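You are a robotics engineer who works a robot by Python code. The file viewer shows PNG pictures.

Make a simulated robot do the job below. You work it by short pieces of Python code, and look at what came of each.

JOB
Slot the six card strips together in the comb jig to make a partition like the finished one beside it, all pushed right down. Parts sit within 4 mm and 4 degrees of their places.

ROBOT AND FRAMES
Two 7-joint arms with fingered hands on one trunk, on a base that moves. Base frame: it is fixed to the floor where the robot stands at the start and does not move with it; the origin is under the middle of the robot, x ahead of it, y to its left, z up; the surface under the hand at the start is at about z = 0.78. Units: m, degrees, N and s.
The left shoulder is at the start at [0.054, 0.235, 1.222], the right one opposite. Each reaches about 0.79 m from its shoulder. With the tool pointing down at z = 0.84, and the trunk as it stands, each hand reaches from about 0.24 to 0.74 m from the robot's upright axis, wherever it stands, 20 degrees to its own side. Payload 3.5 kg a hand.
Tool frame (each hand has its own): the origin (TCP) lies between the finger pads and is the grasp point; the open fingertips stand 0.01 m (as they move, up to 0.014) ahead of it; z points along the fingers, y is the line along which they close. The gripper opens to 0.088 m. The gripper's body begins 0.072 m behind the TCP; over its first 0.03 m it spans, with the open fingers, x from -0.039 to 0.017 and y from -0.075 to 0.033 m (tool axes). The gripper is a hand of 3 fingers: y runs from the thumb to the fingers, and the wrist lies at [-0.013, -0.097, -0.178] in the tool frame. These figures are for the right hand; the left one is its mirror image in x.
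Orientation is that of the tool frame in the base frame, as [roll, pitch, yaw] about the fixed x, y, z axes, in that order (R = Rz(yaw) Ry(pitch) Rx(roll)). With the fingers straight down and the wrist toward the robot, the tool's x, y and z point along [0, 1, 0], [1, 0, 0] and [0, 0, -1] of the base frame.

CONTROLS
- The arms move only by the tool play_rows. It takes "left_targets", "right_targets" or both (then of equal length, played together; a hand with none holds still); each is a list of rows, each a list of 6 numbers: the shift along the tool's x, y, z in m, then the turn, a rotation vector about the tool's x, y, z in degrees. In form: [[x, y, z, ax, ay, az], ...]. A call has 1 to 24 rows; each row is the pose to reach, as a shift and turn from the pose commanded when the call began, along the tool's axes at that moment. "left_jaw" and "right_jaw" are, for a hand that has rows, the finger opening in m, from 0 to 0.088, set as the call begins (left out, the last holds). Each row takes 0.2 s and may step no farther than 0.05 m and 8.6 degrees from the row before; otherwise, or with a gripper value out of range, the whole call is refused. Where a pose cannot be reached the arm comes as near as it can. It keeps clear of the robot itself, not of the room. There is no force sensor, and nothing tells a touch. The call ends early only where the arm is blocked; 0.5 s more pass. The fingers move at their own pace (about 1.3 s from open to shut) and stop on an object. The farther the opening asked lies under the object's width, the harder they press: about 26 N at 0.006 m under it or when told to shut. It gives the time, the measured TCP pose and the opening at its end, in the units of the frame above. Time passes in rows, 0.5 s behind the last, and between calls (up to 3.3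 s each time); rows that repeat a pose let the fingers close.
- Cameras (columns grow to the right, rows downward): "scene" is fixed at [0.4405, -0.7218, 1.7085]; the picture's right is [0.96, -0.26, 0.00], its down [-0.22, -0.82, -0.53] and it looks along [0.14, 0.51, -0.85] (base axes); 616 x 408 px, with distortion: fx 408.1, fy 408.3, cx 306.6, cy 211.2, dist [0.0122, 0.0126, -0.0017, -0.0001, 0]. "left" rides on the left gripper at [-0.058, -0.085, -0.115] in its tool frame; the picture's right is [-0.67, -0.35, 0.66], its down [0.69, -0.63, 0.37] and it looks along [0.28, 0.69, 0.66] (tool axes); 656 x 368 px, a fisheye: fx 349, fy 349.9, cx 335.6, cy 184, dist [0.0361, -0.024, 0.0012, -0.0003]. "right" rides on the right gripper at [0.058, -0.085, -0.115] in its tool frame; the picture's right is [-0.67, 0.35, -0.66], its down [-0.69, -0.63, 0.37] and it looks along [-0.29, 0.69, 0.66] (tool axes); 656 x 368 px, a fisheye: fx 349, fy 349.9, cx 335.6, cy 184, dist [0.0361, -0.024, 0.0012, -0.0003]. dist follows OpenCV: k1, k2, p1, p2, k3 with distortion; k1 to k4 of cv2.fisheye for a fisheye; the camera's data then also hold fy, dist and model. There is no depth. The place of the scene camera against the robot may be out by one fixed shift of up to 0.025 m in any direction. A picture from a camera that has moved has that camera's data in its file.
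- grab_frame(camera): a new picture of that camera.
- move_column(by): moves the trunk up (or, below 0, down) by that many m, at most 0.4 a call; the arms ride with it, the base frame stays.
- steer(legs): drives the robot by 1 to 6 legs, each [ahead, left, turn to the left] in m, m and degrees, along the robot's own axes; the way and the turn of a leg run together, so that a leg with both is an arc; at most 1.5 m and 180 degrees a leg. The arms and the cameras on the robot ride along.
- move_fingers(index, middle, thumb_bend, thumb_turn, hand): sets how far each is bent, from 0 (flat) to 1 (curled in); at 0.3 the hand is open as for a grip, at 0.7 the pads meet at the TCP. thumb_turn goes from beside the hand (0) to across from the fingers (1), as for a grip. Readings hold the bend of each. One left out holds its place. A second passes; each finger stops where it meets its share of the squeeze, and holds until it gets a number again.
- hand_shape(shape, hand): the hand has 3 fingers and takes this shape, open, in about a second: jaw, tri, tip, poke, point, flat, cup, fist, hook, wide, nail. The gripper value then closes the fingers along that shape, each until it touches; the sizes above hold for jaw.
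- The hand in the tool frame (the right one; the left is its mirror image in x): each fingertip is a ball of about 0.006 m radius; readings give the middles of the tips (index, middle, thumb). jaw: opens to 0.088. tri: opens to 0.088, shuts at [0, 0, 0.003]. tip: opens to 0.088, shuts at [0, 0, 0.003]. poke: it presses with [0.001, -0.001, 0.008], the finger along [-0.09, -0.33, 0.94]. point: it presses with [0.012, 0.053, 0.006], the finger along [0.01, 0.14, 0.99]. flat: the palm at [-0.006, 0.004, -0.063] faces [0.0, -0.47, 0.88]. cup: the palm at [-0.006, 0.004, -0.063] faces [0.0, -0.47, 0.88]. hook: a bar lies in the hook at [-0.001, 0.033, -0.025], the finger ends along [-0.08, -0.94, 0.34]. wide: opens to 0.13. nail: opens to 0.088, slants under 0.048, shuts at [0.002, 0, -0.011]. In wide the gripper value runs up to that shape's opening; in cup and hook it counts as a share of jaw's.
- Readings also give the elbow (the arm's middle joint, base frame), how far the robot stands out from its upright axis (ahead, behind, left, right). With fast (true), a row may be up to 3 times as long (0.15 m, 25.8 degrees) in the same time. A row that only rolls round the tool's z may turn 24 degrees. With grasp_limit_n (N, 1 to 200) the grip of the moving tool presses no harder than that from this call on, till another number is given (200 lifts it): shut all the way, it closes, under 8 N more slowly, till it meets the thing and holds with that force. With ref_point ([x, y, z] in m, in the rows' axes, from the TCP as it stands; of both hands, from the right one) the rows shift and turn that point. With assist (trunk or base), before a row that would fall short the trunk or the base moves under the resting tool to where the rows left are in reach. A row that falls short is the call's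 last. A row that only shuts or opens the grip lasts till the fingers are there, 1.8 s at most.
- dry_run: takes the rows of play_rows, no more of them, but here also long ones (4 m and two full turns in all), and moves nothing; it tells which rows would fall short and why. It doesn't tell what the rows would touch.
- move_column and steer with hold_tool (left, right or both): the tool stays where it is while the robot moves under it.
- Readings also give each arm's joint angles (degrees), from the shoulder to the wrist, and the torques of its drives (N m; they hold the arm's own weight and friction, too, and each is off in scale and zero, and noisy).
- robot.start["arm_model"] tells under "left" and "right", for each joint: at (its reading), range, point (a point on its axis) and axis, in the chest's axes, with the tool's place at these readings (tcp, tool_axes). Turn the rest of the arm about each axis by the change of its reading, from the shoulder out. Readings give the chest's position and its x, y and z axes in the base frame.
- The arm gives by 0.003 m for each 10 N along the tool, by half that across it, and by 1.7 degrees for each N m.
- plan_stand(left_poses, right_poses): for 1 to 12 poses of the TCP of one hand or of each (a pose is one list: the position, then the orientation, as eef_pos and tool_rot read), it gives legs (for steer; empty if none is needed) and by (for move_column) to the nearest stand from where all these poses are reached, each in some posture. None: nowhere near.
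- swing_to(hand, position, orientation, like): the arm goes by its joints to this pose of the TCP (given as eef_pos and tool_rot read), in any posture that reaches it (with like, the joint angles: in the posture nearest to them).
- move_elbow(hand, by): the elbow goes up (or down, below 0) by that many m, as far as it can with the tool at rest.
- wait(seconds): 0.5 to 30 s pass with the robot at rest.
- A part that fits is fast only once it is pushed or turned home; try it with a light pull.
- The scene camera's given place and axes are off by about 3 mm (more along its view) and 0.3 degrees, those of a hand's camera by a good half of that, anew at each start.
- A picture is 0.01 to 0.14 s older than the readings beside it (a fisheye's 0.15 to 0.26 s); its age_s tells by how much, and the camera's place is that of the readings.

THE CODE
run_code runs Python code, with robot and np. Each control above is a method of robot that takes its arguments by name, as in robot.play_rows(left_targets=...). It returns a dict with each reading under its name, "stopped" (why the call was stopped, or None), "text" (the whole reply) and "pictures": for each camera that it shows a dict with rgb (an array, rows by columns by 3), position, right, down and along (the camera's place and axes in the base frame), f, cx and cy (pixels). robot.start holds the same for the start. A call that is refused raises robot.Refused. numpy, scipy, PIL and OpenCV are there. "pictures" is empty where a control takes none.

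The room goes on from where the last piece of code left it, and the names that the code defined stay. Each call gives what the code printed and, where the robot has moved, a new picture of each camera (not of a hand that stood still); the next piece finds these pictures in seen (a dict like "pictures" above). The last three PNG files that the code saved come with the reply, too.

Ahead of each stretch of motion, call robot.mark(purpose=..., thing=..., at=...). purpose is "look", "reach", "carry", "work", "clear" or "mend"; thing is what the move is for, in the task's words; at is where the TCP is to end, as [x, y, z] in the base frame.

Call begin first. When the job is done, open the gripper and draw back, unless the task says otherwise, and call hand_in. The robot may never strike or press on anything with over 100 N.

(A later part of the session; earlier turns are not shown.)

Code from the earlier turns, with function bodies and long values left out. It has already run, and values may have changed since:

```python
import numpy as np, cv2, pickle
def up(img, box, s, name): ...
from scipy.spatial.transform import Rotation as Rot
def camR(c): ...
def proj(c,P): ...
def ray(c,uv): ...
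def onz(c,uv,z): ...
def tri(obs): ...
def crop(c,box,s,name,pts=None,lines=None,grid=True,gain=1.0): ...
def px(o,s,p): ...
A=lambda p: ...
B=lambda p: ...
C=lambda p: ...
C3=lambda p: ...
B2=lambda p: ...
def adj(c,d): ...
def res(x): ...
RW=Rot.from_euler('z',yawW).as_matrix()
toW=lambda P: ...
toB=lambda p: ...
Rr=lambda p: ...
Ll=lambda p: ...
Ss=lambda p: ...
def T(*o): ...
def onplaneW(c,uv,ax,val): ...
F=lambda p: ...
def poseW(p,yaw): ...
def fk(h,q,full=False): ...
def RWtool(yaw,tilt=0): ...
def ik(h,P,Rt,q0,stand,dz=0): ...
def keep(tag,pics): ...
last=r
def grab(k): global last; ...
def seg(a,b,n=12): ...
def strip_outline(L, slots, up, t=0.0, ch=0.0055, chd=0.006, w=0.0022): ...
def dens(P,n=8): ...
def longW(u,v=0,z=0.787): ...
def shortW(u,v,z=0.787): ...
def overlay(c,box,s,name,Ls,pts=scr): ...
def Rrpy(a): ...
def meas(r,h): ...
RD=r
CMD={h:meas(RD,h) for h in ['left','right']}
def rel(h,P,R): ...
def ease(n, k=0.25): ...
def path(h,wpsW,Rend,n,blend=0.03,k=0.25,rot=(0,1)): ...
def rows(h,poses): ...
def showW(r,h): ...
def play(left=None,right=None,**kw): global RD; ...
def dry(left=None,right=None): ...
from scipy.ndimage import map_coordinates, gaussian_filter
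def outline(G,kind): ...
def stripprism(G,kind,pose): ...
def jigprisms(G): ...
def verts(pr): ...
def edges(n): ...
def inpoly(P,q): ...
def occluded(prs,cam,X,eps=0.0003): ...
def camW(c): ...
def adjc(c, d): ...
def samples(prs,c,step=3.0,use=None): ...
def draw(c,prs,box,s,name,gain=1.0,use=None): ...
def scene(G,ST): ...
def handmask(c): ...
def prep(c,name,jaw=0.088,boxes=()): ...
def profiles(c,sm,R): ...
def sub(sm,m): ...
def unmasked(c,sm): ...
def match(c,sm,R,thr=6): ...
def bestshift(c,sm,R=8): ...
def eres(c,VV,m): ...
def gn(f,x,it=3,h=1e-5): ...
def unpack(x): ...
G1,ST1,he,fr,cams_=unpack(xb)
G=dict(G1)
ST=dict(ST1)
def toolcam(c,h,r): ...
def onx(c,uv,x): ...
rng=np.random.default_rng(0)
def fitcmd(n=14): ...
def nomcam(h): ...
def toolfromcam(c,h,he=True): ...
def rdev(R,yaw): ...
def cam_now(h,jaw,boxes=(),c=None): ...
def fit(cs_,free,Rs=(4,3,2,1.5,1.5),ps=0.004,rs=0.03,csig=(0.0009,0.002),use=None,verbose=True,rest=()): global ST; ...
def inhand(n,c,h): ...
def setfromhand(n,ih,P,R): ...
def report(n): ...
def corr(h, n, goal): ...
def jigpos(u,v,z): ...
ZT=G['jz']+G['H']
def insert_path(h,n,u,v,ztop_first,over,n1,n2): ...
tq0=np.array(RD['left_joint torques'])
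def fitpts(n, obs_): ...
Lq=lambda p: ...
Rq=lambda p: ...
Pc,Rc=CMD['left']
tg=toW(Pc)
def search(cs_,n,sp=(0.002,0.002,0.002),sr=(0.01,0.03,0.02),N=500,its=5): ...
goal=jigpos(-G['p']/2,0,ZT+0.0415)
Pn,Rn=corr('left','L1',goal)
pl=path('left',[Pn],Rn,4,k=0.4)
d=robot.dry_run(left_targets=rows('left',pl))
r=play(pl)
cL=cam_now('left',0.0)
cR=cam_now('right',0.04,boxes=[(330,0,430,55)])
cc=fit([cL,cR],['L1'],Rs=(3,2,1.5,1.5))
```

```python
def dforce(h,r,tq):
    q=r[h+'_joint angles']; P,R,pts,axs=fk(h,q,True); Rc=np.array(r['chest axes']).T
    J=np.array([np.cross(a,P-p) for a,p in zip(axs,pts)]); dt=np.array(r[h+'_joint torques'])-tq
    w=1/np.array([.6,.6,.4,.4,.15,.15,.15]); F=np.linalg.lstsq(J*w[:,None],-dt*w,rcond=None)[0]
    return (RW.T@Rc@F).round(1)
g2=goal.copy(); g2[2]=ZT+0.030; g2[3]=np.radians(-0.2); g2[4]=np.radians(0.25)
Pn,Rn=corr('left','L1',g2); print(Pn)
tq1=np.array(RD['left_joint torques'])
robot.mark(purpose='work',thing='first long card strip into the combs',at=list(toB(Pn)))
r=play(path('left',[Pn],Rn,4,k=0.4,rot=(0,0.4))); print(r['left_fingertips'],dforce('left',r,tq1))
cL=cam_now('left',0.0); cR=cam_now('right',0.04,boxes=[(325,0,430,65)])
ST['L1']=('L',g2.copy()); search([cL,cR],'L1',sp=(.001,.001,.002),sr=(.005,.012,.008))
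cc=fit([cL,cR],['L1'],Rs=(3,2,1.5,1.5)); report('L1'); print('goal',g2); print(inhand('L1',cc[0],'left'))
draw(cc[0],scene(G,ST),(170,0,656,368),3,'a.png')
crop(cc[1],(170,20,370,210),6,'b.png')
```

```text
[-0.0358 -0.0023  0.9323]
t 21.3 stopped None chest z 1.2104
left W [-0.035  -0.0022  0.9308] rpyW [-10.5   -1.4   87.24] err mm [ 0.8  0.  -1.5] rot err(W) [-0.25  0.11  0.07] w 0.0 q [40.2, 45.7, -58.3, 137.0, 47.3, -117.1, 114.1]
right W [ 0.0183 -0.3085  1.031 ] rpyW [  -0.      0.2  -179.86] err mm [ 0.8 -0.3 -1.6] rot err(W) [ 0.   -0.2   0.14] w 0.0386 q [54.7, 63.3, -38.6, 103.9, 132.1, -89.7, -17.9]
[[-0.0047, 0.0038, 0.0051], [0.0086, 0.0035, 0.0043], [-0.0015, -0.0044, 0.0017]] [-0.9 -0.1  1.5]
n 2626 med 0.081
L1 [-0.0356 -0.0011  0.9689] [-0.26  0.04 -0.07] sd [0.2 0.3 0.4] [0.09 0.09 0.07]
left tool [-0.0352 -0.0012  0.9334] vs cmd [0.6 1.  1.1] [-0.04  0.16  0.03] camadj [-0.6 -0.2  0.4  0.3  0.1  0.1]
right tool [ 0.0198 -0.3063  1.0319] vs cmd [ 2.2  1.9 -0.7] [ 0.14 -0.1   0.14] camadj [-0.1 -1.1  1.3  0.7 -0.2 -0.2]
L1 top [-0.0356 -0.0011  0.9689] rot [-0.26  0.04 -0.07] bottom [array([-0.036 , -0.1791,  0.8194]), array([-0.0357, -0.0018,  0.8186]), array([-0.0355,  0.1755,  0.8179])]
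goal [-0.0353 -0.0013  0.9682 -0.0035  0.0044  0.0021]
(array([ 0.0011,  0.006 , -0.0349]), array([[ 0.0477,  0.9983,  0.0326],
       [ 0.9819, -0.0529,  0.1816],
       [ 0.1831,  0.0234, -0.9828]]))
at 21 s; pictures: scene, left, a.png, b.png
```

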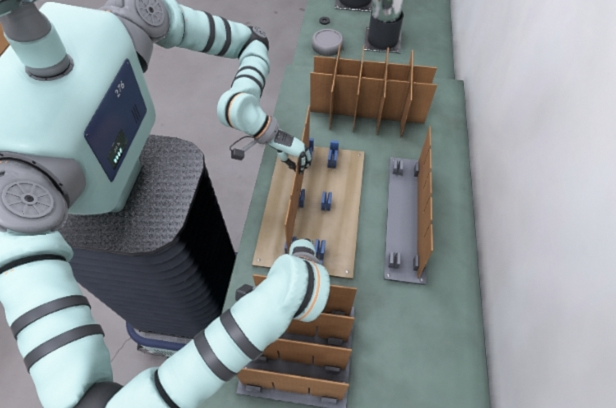

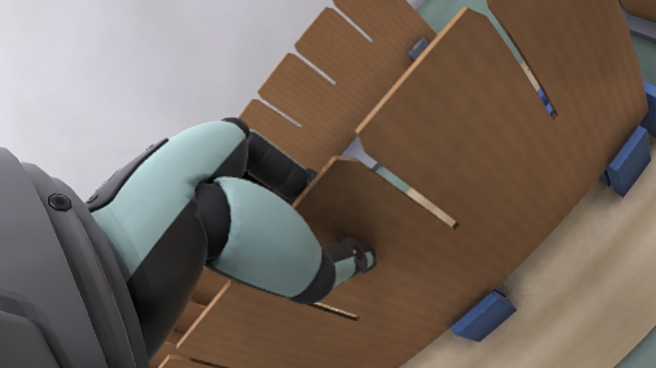

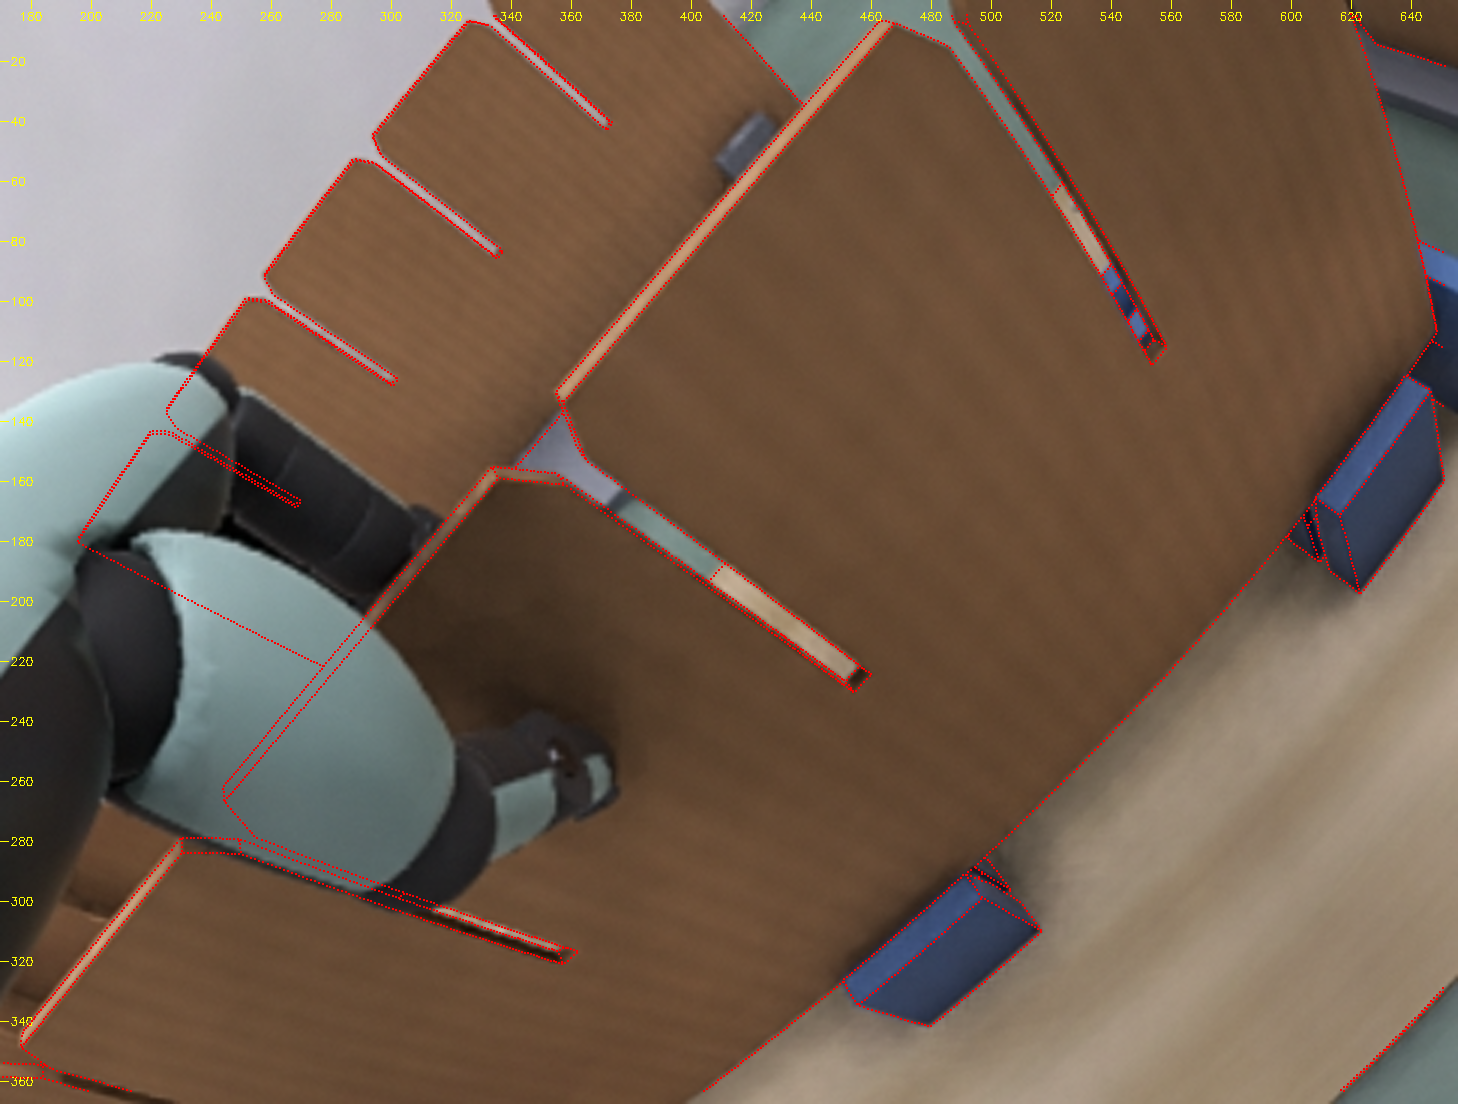

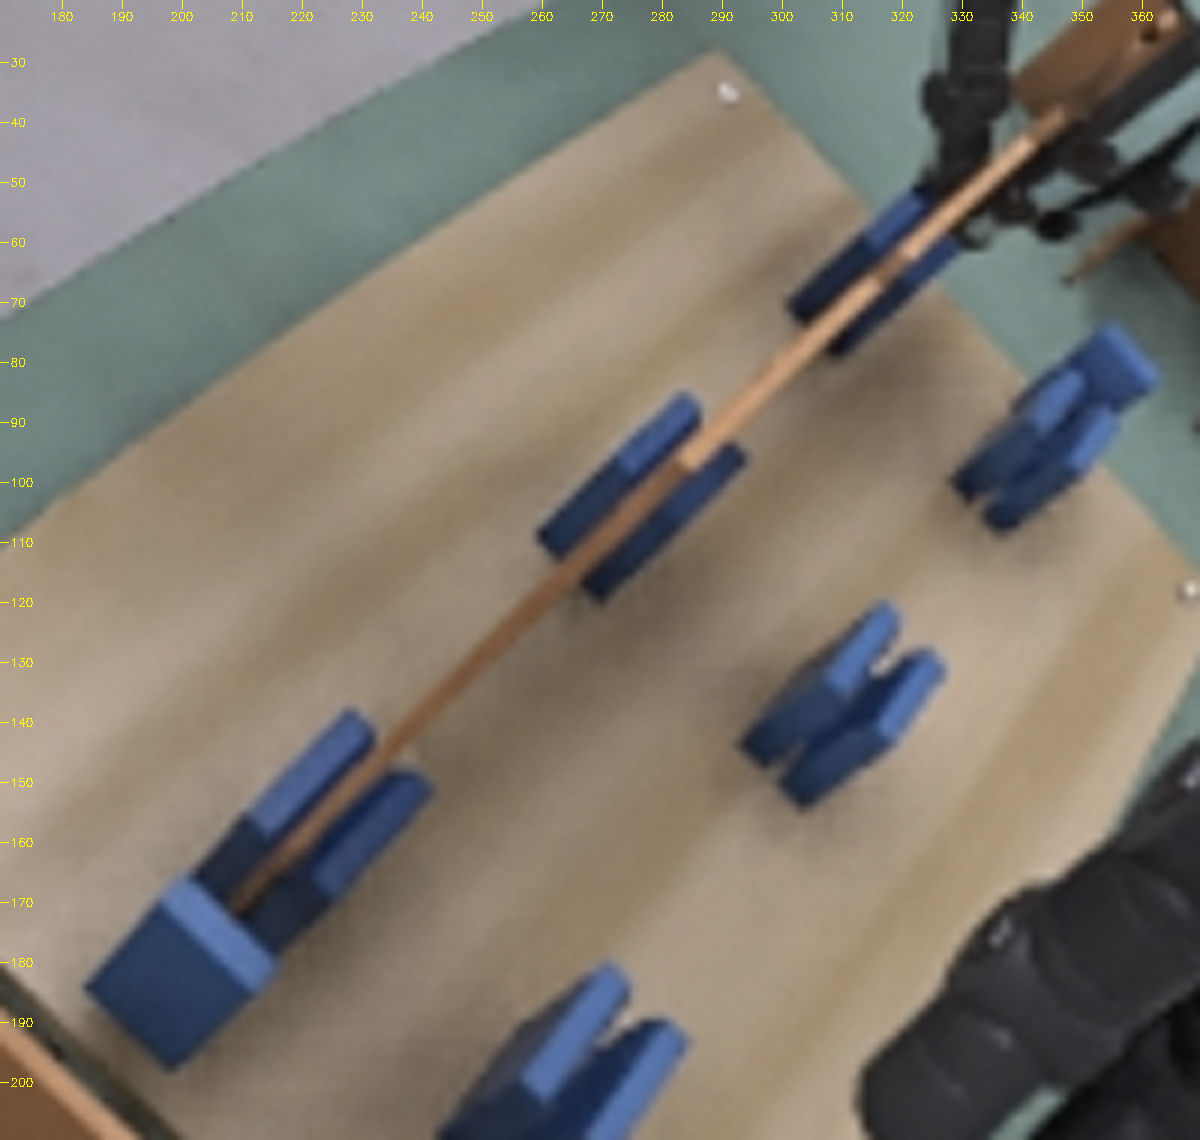

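```python
Pc,Rc=CMD['left']; tg=toW(Pc)+[0.0002,0,-(ST['L1'][1][2]-ZT)-0.002]
tq1=np.array(RD['left_joint torques'])
robot.mark(purpose='work',thing='first long card strip into the combs',at=list(toB(tg)))
r=play(path('left',[tg],Rc,6,k=0.4)); print(r['left_fingertips'],dforce('left',r,tq1))
cL=cam_now('left',0.0); cR=cam_now('right',0.04,boxes=[(305,0,430,80)])
ST['L1']=('L',jigpos(-G['p']/2,0,ZT)); search([cL,cR],'L1',sp=(.001,.001,.003),sr=(.005,.008,.004))
cc=fit([cL,cR],['L1'],Rs=(3,2,1.5,1.5)); report('L1'); print(inhand('L1',cc[0],'left'))
draw(cc[0],scene(G,ST),(170,0,656,368),3,'a.png')
```

```text
t 22.9 stopped None chest z 1.2104
left W [-0.0357 -0.0023  0.9022] rpyW [-10.6   -1.4   87.24] err mm [-0.1 -0.1  2.5] rot err(W) [-0.25  0.01  0.07] w 0.0 q [38.9, 45.9, -62.7, 133.4, 39.6, -110.5, 113.0]
right W [ 0.018  -0.3084  1.0312] rpyW [  -0.      0.2  -179.86] err mm [ 0.4 -0.2 -1.4] rot err(W) [ 0.   -0.2   0.14] w 0.0386 q [54.7, 63.3, -38.6, 103.8, 132.1, -89.7, -18.0]
[[-0.0047, 0.0038, 0.0051], [0.0086, 0.0035, 0.0043], [-0.0015, -0.0044, 0.0017]] [1.3 0.6 3.1]
n 2427 med 0.087
L1 [-0.0349 -0.0017  0.9376] [0.12 0.24 0.11] sd [0.2 0.3 0.3] [0.1  0.19 0.09]
left tool [-0.0346 -0.0016  0.902 ] vs cmd [1.  0.7 2.3] [-0.02  0.17  0.07] camadj [-0.9  0.  -0.  -2.1  2.   0.2]
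right tool [ 0.0196 -0.3063  1.032 ] vs cmd [ 2.1  1.9 -0.6] [ 0.14 -0.12  0.14] camadj [ 0.  -0.9  1.4  0.6 -0.1 -0.3]
L1 top [-0.0349 -0.0017  0.9376] rot [0.12 0.24 0.11] bottom [array([-0.0352, -0.1787,  0.787 ]), array([-0.0356, -0.0014,  0.7873]), array([-0.0359,  0.1759,  0.7877])]
(array([ 0.0008,  0.0061, -0.035 ]), array([[ 0.0501,  0.9984,  0.0265],
       [ 0.9812, -0.0542,  0.1851],
       [ 0.1863,  0.0167, -0.9824]]))
at 23 s; pictures: scene, left, a.png
```

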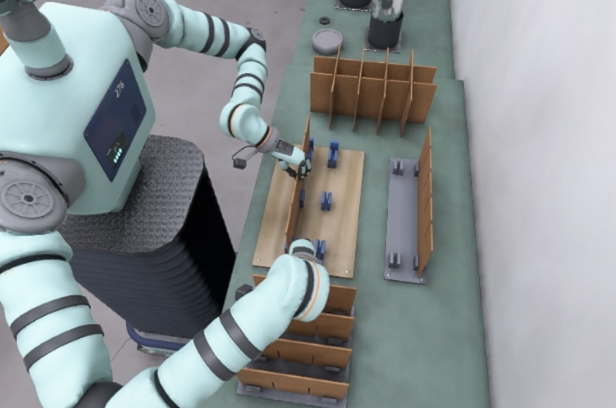

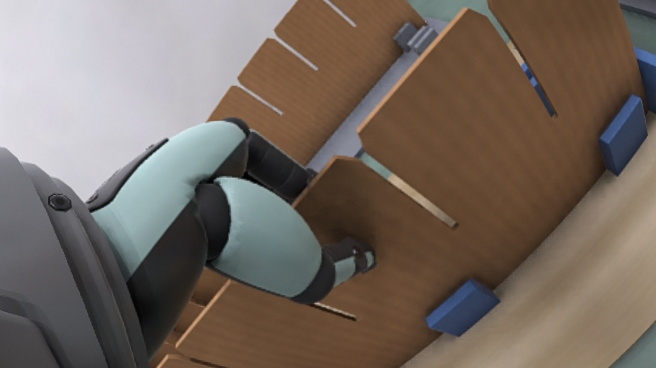

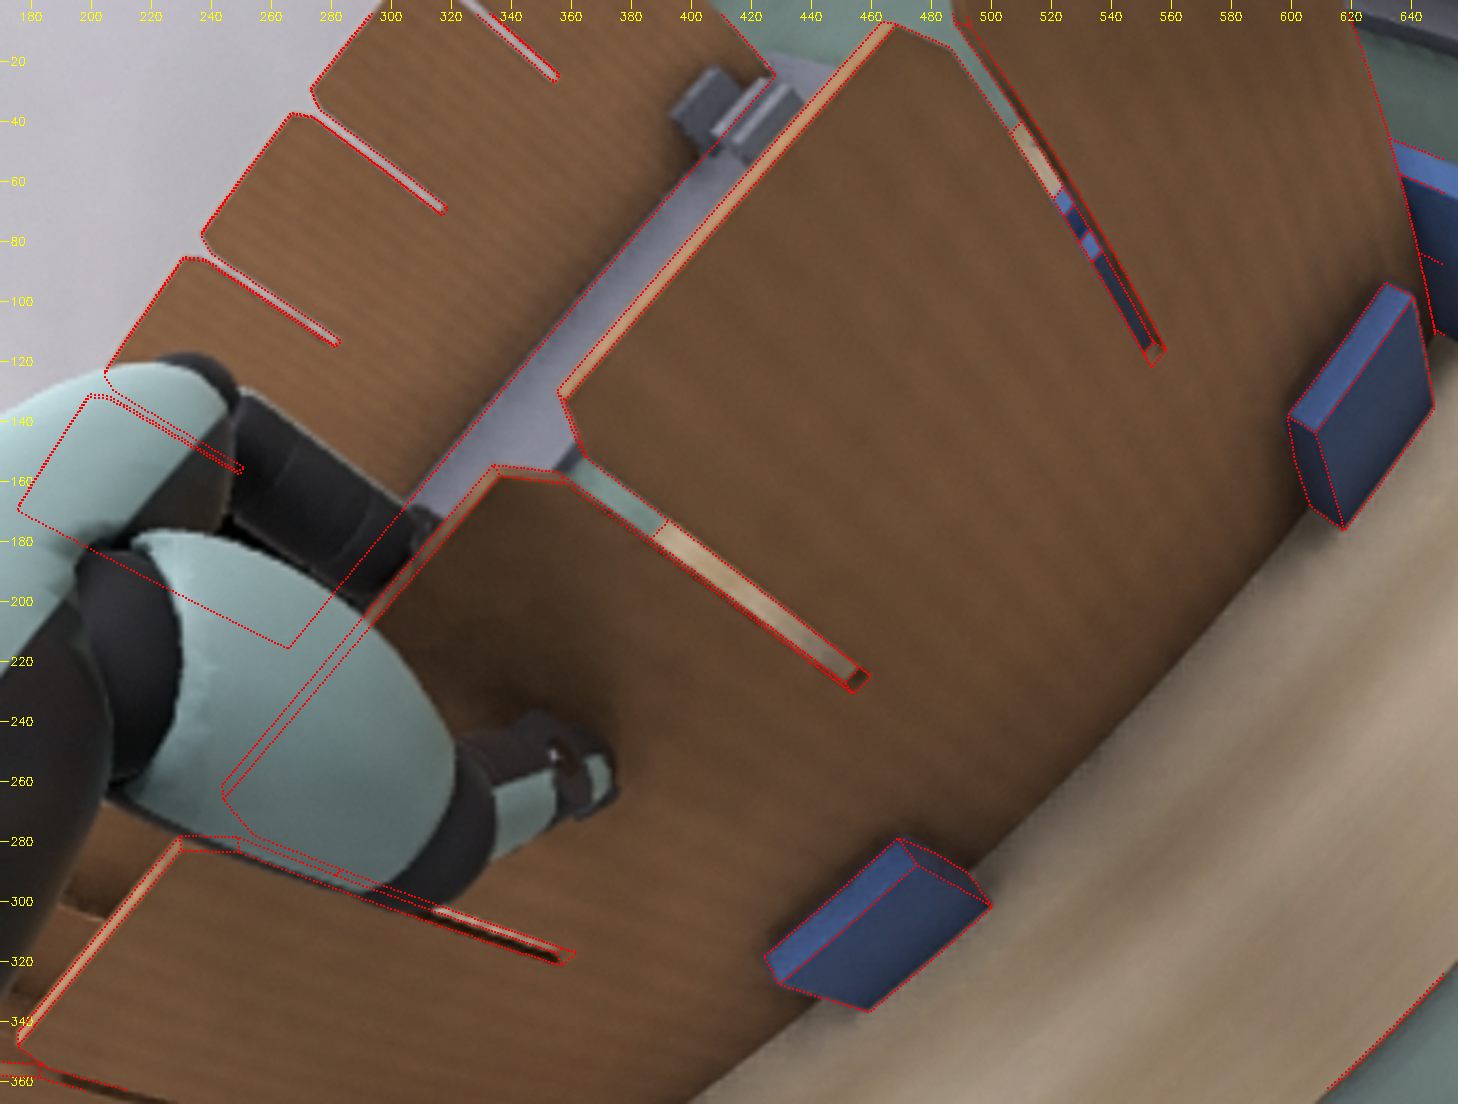

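```python
Pc,Rc=CMD['left']; p0=toW(Pc)
robot.mark(purpose='clear',thing='first long card strip',at=list(toB(p0+[0,0,0.04])))
r=play([CMD['left']],left_jaw=0.03)
RLg=RW@Rot.from_euler('z',0.6,degrees=True).as_matrix()@Rot.from_euler('y',-6.0,degrees=True).as_matrix()@RW.T@RWtool(90)
tg=(0.2795,-0.0008,0.913)
pl=path('left',[(p0[0],p0[1],0.99),(tg[0],tg[1],0.99),tg],RLg,21,blend=[0.04,0.035],k=0.3,rot=(0.15,0.8))
print(np.array([toW(p) for p,_ in pl]))
d=robot.dry_run(left_targets=rows('left',pl)); print(d['text'])
if 'every row is in reach' in d['text']:
    robot.mark(purpose='reach',thing='second long card strip',at=list(toB(tg)))
    r=play(pl); print(r['left_fingertips'])
```

```text
t 24.4 stopped None chest z 1.2103
left W [-0.0338 -0.0027  0.8994] rpyW [-10.5   -1.4   87.24] err mm [ 1.8 -0.4 -0.3] rot err(W) [-0.25  0.11  0.07] w 0.0302 q [38.9, 45.9, -62.8, 133.3, 39.6, -110.3, 113.0]
right W [ 0.0184 -0.3086  1.031 ] rpyW [  -0.      0.2  -179.86] err mm [ 0.8 -0.4 -1.6] rot err(W) [ 0.   -0.2   0.14] w 0.0386 q [54.7, 63.3, -38.6, 103.8, 132.1, -89.7, -17.9]
[[-0.0356 -0.0023  0.9021]
 [-0.0356 -0.0023  0.9106]
 [-0.0356 -0.0023  0.9255]
 [-0.0356 -0.0023  0.9461]
 [-0.0318 -0.0022  0.9706]
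 [-0.0115 -0.0021  0.9879]
 [ 0.0167 -0.002   0.99  ]
 [ 0.0451 -0.0019  0.99  ]
 [ 0.0736 -0.0017  0.99  ]
 [ 0.102  -0.0016  0.99  ]
 [ 0.1304 -0.0015  0.99  ]
 [ 0.1589 -0.0014  0.99  ]
 [ 0.1873 -0.0012  0.99  ]
 [ 0.2157 -0.0011  0.99  ]
 [ 0.2442 -0.001   0.99  ]
 [ 0.2699 -0.0008  0.9819]
 [ 0.2793 -0.0008  0.9594]
 [ 0.2795 -0.0008  0.9388]
 [ 0.2795 -0.0008  0.9239]
 [ 0.2795 -0.0008  0.9154]
 [ 0.2795 -0.0008  0.913 ]]
every row is in reach
left fingertips at the last pose, as now bent (base frame): [[0.902, -0.268, 0.912], [0.908, -0.255, 0.912], [0.864, -0.247, 0.909]]
t 29.6 stopped None chest z 1.2082
left W [ 0.2801 -0.0004  0.9127] rpyW [-6.   -0.2  90.94] err mm [ 0.6  0.4 -0.3] rot err(W) [0.2  0.   0.34] w 0.0303 q [69.5, 20.9, -49.7, 45.4, 49.0, -61.2, 58.9]
right W [ 0.0184 -0.3089  1.0309] rpyW [  -0.      0.2  -179.86] err mm [ 0.9 -0.7 -1.7] rot err(W) [ 0.   -0.2   0.14] w 0.0386 q [54.7, 63.5, -38.5, 104.2, 132.2, -89.6, -17.8]
[[-0.0047, 0.0214, 0.0023], [0.0091, 0.0206, 0.0025], [-0.0008, -0.0219, 0.0018]]
at 30 s; pictures: scene, left
```

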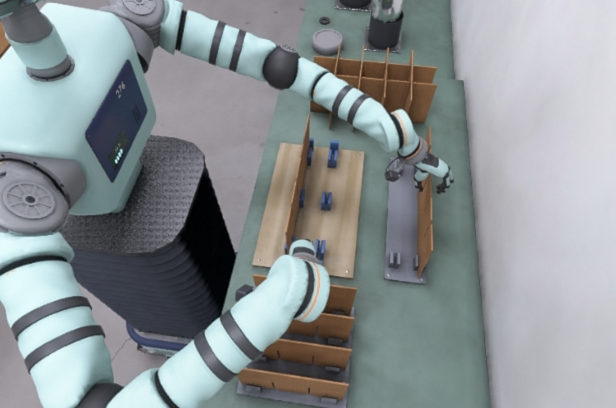

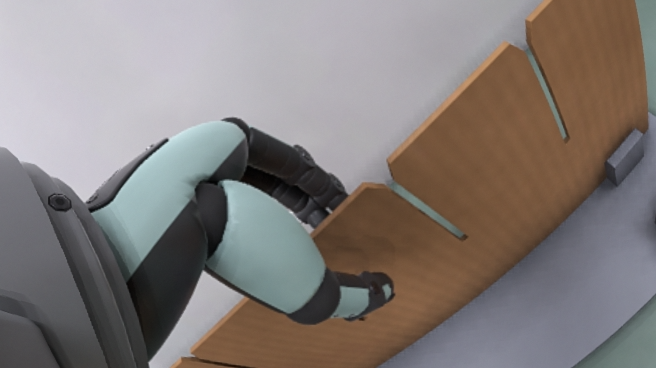

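```python
r=play([CMD['left']],left_jaw=0.0); print(r['left_fingertips'])
hov=(0.0375,-0.0015,0.963)
pl=path('left',[(tg[0],tg[1],0.99),(hov[0],hov[1],0.985),hov],RLg,17,blend=[0.04,0.03],k=0.3)
d=robot.dry_run(left_targets=rows('left',pl)); print(d['text'])
if 'every row is in reach' in d['text']:
    robot.mark(purpose='carry',thing='second long card strip',at=list(toB(hov)))
    r=play(pl); print(r['left_fingertips'])
    cL=cam_now('left',0.0); cR=cam_now('right',0.04,boxes=[(370,0,470,80)])
    ST['L2']=('L',jigpos(G['p']/2,0,ZT+0.05)); search([cL,cR],'L2',sp=(.002,.001,.002),sr=(.008,.03,.015),N=700)
    cc=fit([cL,cR],['L1','L2'],Rs=(3,2,1.5,1.5)); report('L1'); report('L2'); print(inhand('L2',cc[0],'left'))
    draw(cc[1],scene(G,ST),(170,0,470,260),5,'a.png')
    draw(cc[0],scene(G,ST),(170,0,656,368),3,'b.png')
```

```text
t 31.3 stopped None chest z 1.2081
left W [ 0.2808 -0.0006  0.9125] rpyW [-6.   -0.2  90.94] err mm [ 1.3  0.2 -0.5] rot err(W) [0.2  0.   0.34] w 0.0001 q [69.4, 20.8, -49.7, 45.4, 49.0, -61.1, 59.0]
right W [ 0.0187 -0.3089  1.0323] rpyW [  -0.      0.2  -179.86] err mm [ 1.2 -0.7 -0.3] rot err(W) [ 0.   -0.2   0.14] w 0.0386 q [54.7, 63.5, -38.5, 104.2, 132.2, -89.6, -17.8]
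[[-0.0059, 0.0029, 0.0031], [0.0086, 0.0031, 0.0028], [-0.0002, -0.0066, 0.0014]]
every row is in reach
left fingertips at the last pose, as now bent (base frame): [[0.663, -0.165, 0.96], [0.669, -0.151, 0.96], [0.657, -0.155, 0.96]]
t 35.9 stopped None chest z 1.2098
left W [ 0.039  -0.0022  0.9626] rpyW [-6.   -0.2  90.94] err mm [ 1.5 -0.7 -0.4] rot err(W) [0.2  0.   0.34] w 0.0001 q [48.9, 43.4, -49.9, 123.5, 60.7, -114.0, 108.3]
right W [ 0.0185 -0.3085  1.0324] rpyW [  -0.      0.2  -179.86] err mm [ 1.  -0.3 -0.2] rot err(W) [ 0.   -0.2   0.14] w 0.0386 q [54.7, 63.3, -38.6, 103.9, 132.1, -89.6, -17.9]
[[-0.0055, 0.003, 0.0029], [0.0102, 0.0018, 0.0029], [-0.0008, -0.0061, 0.0017]]
n 2353 med 0.1
L1 [-0.0355 -0.0019  0.9367] [0.01 0.16 0.07] sd [0.3 0.5 1.7] [0.49 0.29 0.11]
L2 [ 0.0368 -0.0022  0.9879] [-0.25  3.14  5.37] sd [0.3 0.3 0.5] [0.11 0.1  0.08]
left tool [ 0.0368 -0.0017  0.9631] vs cmd [-0.7 -0.2  0.1] [0.11 0.08 0.25] camadj [ 0.6  0.9 -0.8 -1.   1.1  1.3]
right tool [ 0.0199 -0.3094  1.0316] vs cmd [ 2.4 -1.2 -1. ] [ 0.25 -0.06  0.13] camadj [-0.5  0.7 -0.5  1.5  2.3  1.8]
L1 top [-0.0355 -0.0019  0.9367] rot [0.01 0.16 0.07] bottom [array([-0.0358, -0.1792,  0.7865]), array([-0.036 , -0.0019,  0.7865]), array([-0.0362,  0.1755,  0.7865])]
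L2 top [ 0.0368 -0.0022  0.9879] rot [-0.25  3.14  5.37] bottom [array([ 0.0452, -0.1798,  0.8382]), array([ 0.0286, -0.0032,  0.8379]), array([0.012 , 0.1733, 0.8376])]
(array([-0.0005,  0.0025, -0.0246]), array([[ 0.0785,  0.9969,  0.0081],
       [ 0.9844, -0.0788,  0.1573],
       [ 0.1575, -0.0043, -0.9875]]))
at 36 s; pictures: scene, left, a.png, b.png
```

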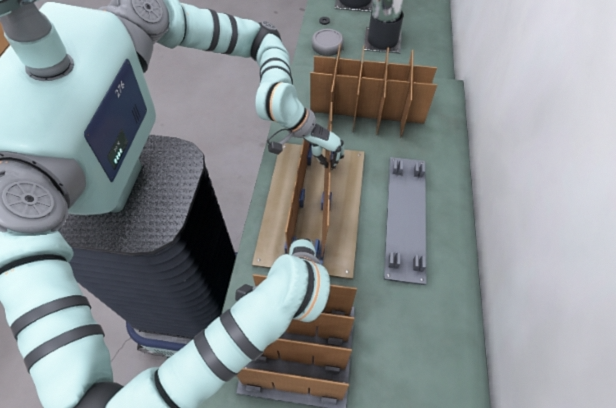

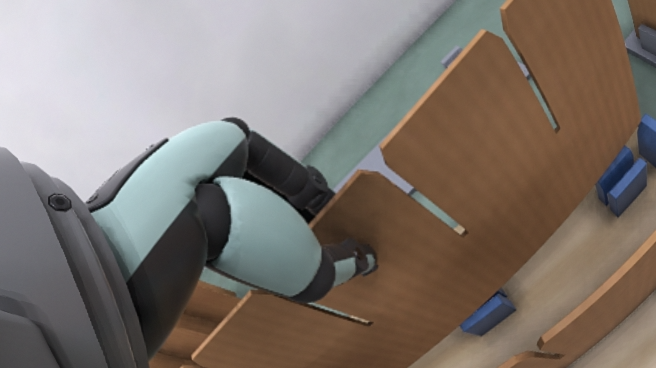

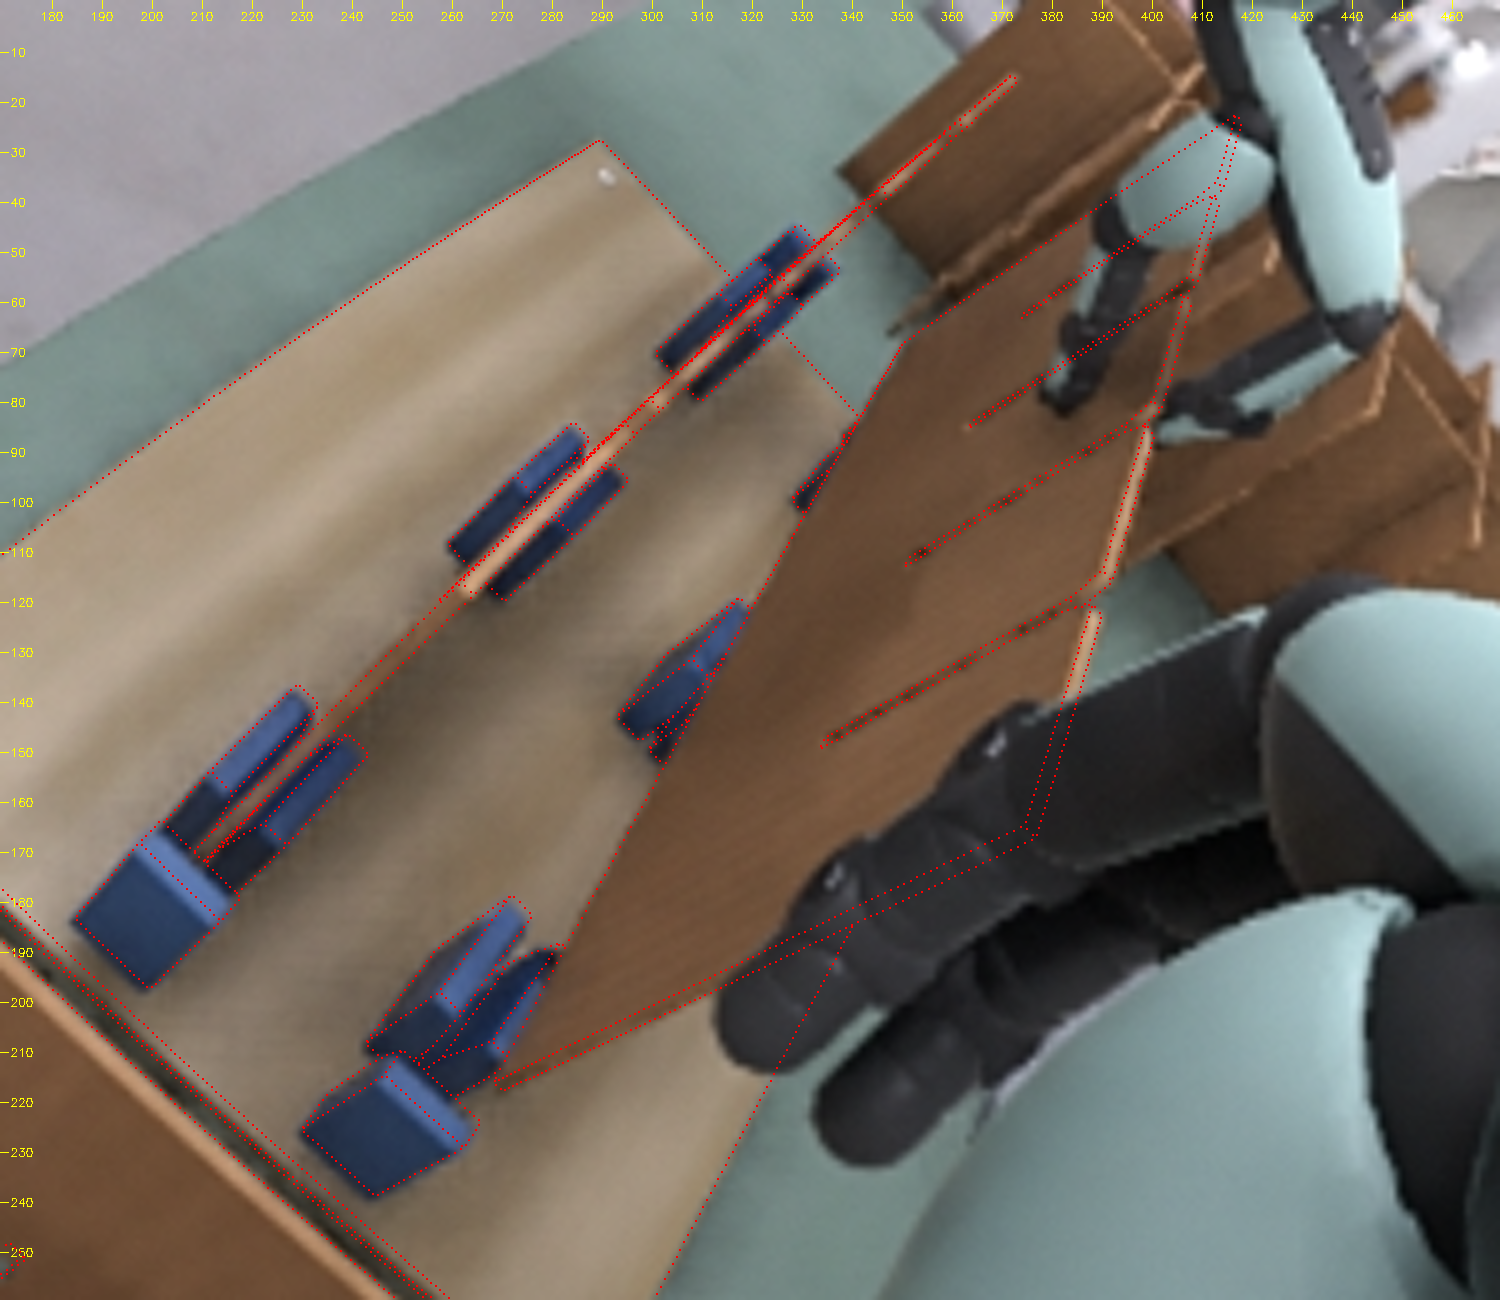

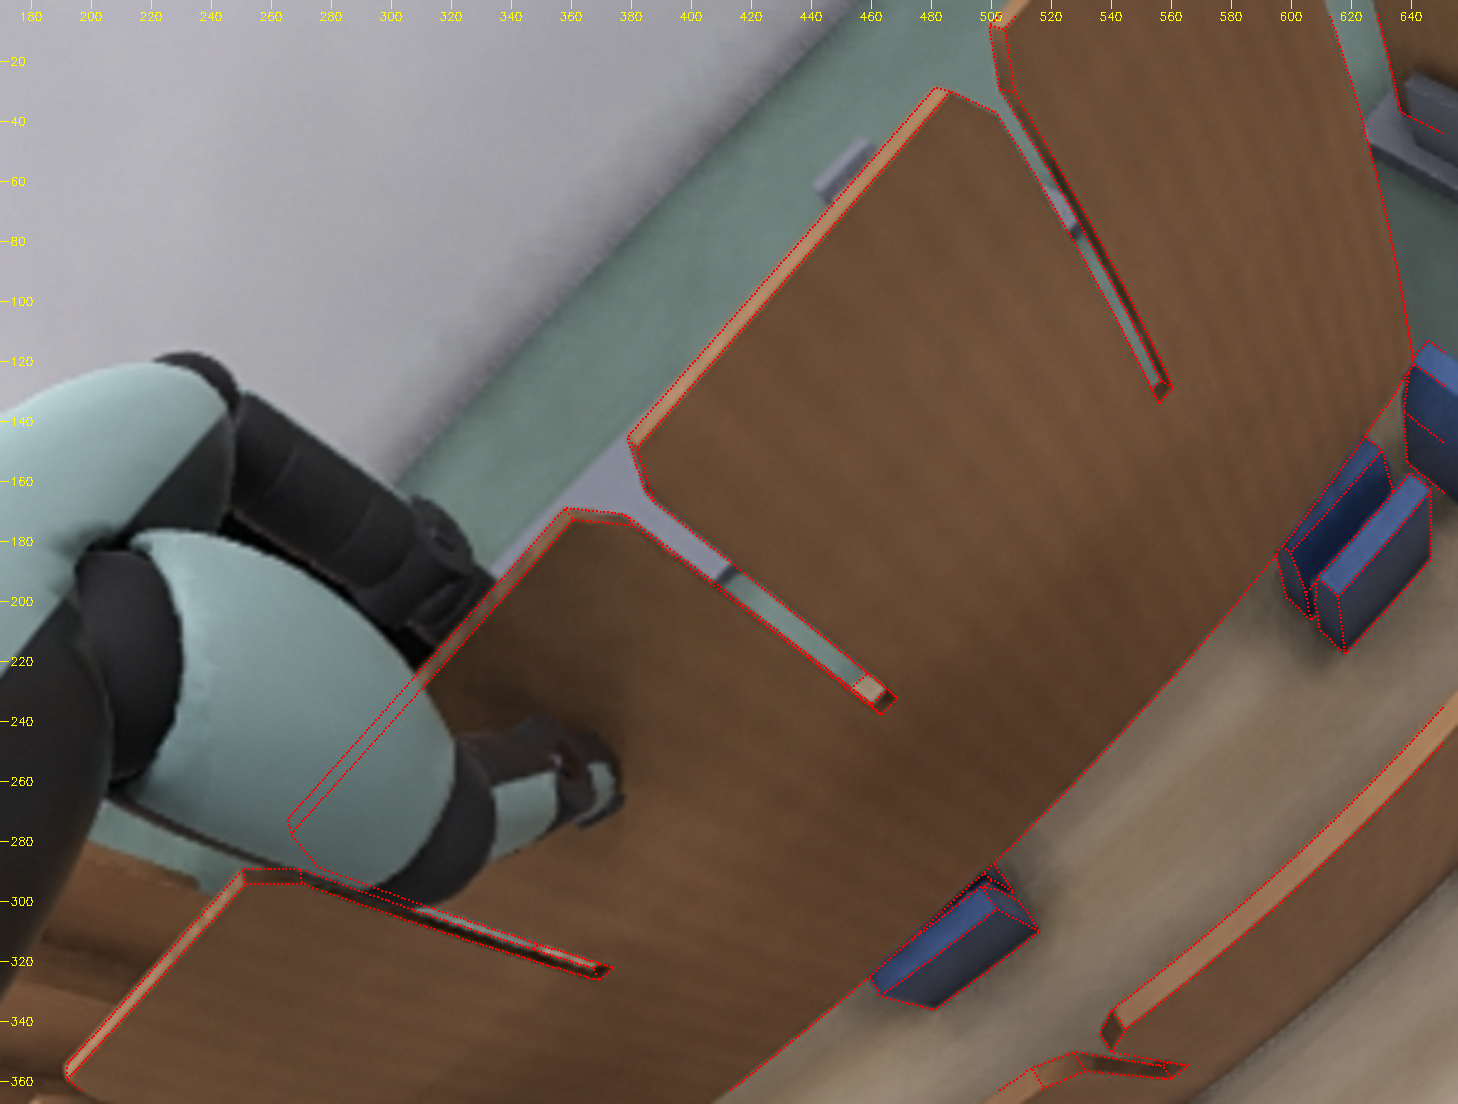

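```python
def withpose(c,ref):
    c=dict(c); c.update({k:ref[k] for k in('position','right','down','along')}); return c
CRW=cams_[6]
cR=withpose(cR,CRW)
cc=fit([cL,cR],['L1','L2'],Rs=(2,1.5,1.5)); report('L2')
goal=jigpos(G['p']/2,0,ZT+0.043)
Pn,Rn=corr('left','L2',goal); print(Pn)
pl=path('left',[Pn],Rn,4,k=0.4,rot=(0,0.85))
robot.mark(purpose='carry',thing='second long card strip',at=list(toB(Pn)))
r=play(pl); print(r['left_fingertips'])
cL=cam_now('left',0.0); cR=withpose(cam_now('right',0.04,boxes=[(370,0,470,90)]),CRW)
ST['L2']=('L',goal.copy()); search([cL,cR],'L2',sp=(.001,.001,.001),sr=(.005,.012,.008))
cc=fit([cL,cR],['L1','L2'],Rs=(3,2,1.5,1.5)); report('L2'); print('goal',goal); print(inhand('L2',cc[0],'left'))
draw(cc[1],scene(G,ST),(170,0,470,260),5,'a.png')
```

```text
n 2432 med 0.087
L1 [-0.0357 -0.0014  0.9371] [-0.14  0.16  0.06] sd [0.3 0.5 1.5] [0.46 0.27 0.11]
L2 [ 0.0363 -0.0018  0.9866] [-0.37  2.74  5.25] sd [0.3 0.3 0.5] [0.12 0.11 0.09]
left tool [ 0.0366 -0.0014  0.964 ] vs cmd [-0.9  0.1  1. ] [0.09 0.11 0.24] camadj [-0.2  0.9 -1.3 -1.1  1.7  1.2]
right tool [ 0.0197 -0.3063  1.0318] vs cmd [ 2.1  1.9 -0.8] [ 0.14 -0.12  0.13] camadj [ 0.2 -0.3  0.  -0.3  0.4 -0. ]
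L2 top [ 0.0363 -0.0018  0.9866] rot [-0.37  2.74  5.25] bottom [array([ 0.0455, -0.1796,  0.8374]), array([ 0.0292, -0.0031,  0.8366]), array([0.013 , 0.1735, 0.8358])]
[ 0.0387 -0.0009  0.9577]
t 36.9 stopped None chest z 1.2098
left W [ 0.0388 -0.0021  0.9579] rpyW [-8.9  -0.4  85.34] err mm [ 0.1 -1.2  0.2] rot err(W) [-0.08 -0.17 -0.14] w 0.0001 q [47.2, 45.8, -50.8, 124.8, 54.0, -104.9, 100.5]
right W [ 0.0188 -0.3071  1.031 ] rpyW [  -0.      0.2  -179.86] err mm [ 1.3  1.1 -1.6] rot err(W) [ 0.   -0.2   0.14] w 0.0386 q [54.7, 63.3, -38.6, 103.9, 132.1, -89.6, -17.9]
[[-0.0038, 0.0037, 0.0027], [0.0102, 0.0018, 0.0029], [-0.0008, -0.0061, 0.0017]]
n 2429 med 0.105
L1 [-0.0357 -0.002   0.9364] [0.2  0.01 0.01] sd [0.3 0.4 1.3] [0.3  0.29 0.1 ]
L2 [ 0.0352 -0.0019  0.9843] [ 0.66 -0.74  3.64] sd [0.4 0.4 0.5] [0.13 0.13 0.13]
left tool [ 0.0385 -0.0009  0.9591] vs cmd [-0.2  0.   1.4] [ 0.03 -0.16  0.32] camadj [-0.7 -0.1 -0.8 -3.8 -0.5 -4. ]
right tool [ 0.0196 -0.3062  1.0318] vs cmd [ 2.   2.  -0.8] [ 0.15 -0.13  0.13] camadj [ 0.2 -0.5  0.  -0.2  0.6  0. ]
L2 top [ 0.0352 -0.0019  0.9843] rot [ 0.66 -0.74  3.64] bottom [array([ 0.0483, -0.177 ,  0.8322]), array([ 0.0371, -0.0001,  0.8341]), array([0.0258, 0.1768, 0.8361])]
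goal [ 0.0364 -0.0012  0.9812  0.      0.      0.0021]
(array([-0.0011,  0.0007, -0.0255]), array([[ 0.1365,  0.9906, -0.0039],
       [ 0.9805, -0.1345,  0.143 ],
       [ 0.1411, -0.0233, -0.9897]]))
at 37 s; pictures: scene, left, a.png
```

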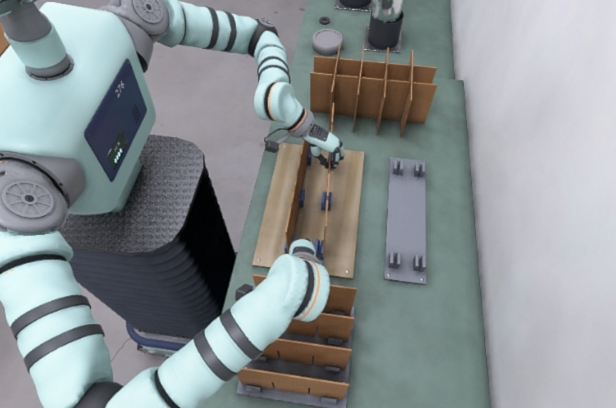

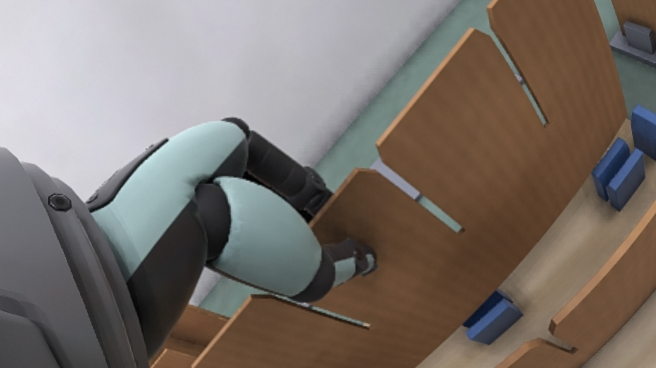

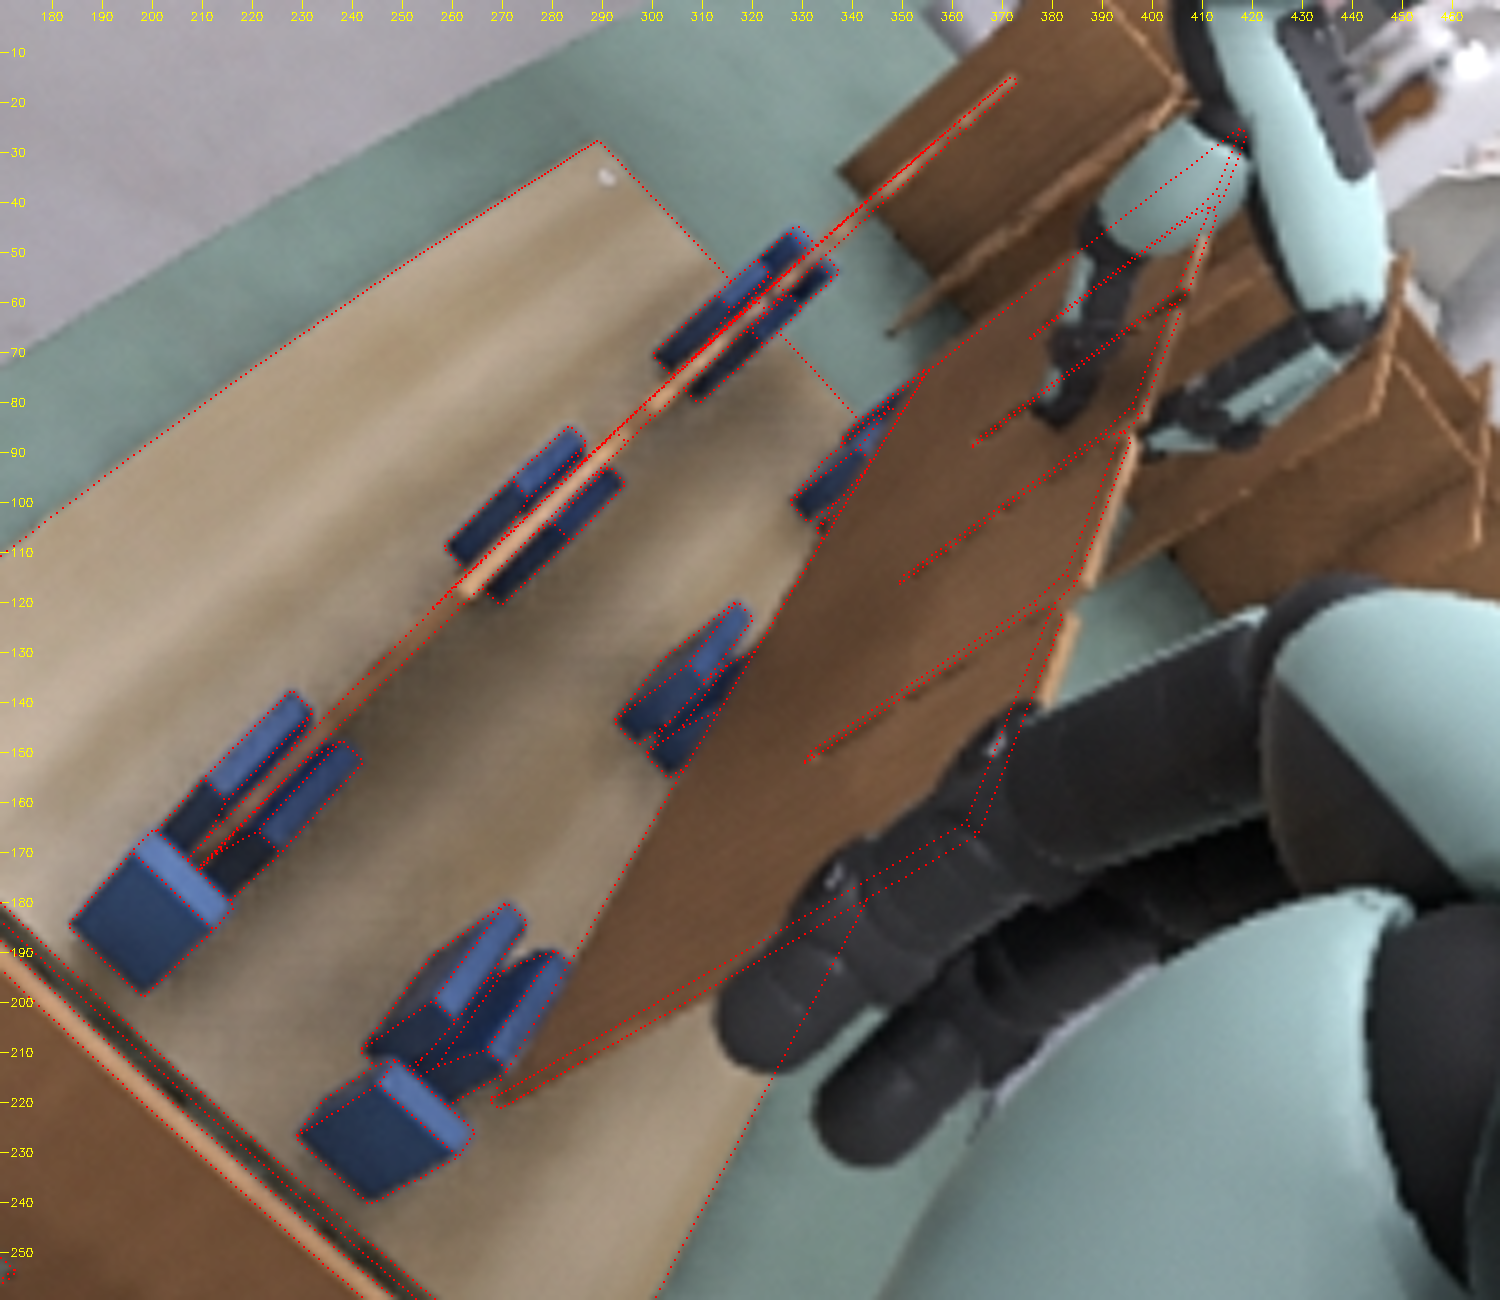

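```python
cLo=cL
cL=cam_now('left',0.0); cR=withpose(cam_now('right',0.04,boxes=[(370,0,470,90)]),CRW)
print(last['text'][:200], np.abs(cL['rgb'].astype(float)-cLo['rgb']).mean())
search([cL,cR],'L2',sp=(.001,.001,.002),sr=(.008,.012,.012),N=800)
cc=fit([cL,cR],['L1','L2'],Rs=(3,2,1.5,1.5)); report('L2'); print(inhand('L2',cc[0],'left'))
draw(cc[1],scene(G,ST),(220,0,470,260),5,'a.png')
draw(cc[0],scene(G,ST),(170,0,656,368),3,'b.png')
```

```text
taken 3.5014498276776247
n 2612 med 0.084
L1 [-0.0357 -0.0018  0.9363] [0.22 0.   0.01] sd [0.3 0.4 1.3] [0.3  0.28 0.1 ]
L2 [ 0.0371 -0.0011  0.9844] [0.27 0.22 4.17] sd [0.3 0.3 0.5] [0.11 0.1  0.08]
left tool [ 0.0384 -0.0007  0.9595] vs cmd [-0.3  0.2  1.8] [ 0.04 -0.14  0.31] camadj [-1.1 -0.2 -1.1 -4.  -0.3 -3.9]
right tool [ 0.0195 -0.3062  1.0318] vs cmd [ 2.   2.  -0.8] [ 0.15 -0.14  0.13] camadj [ 0.1 -0.5  0.1 -0.3  0.6 -0.2]
L2 top [ 0.0371 -0.0011  0.9844] rot [0.27 0.22 4.17] bottom [array([ 0.0494, -0.1772,  0.8333]), array([ 0.0365, -0.0004,  0.8342]), array([0.0236, 0.1765, 0.835 ])]
(array([-0.0002,  0.0026, -0.0248]), array([[ 0.1457,  0.9893,  0.0047],
       [ 0.9767, -0.1446,  0.1584],
       [ 0.1574, -0.0185, -0.9874]]))
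at 37 s; pictures: a.png, b.png
```

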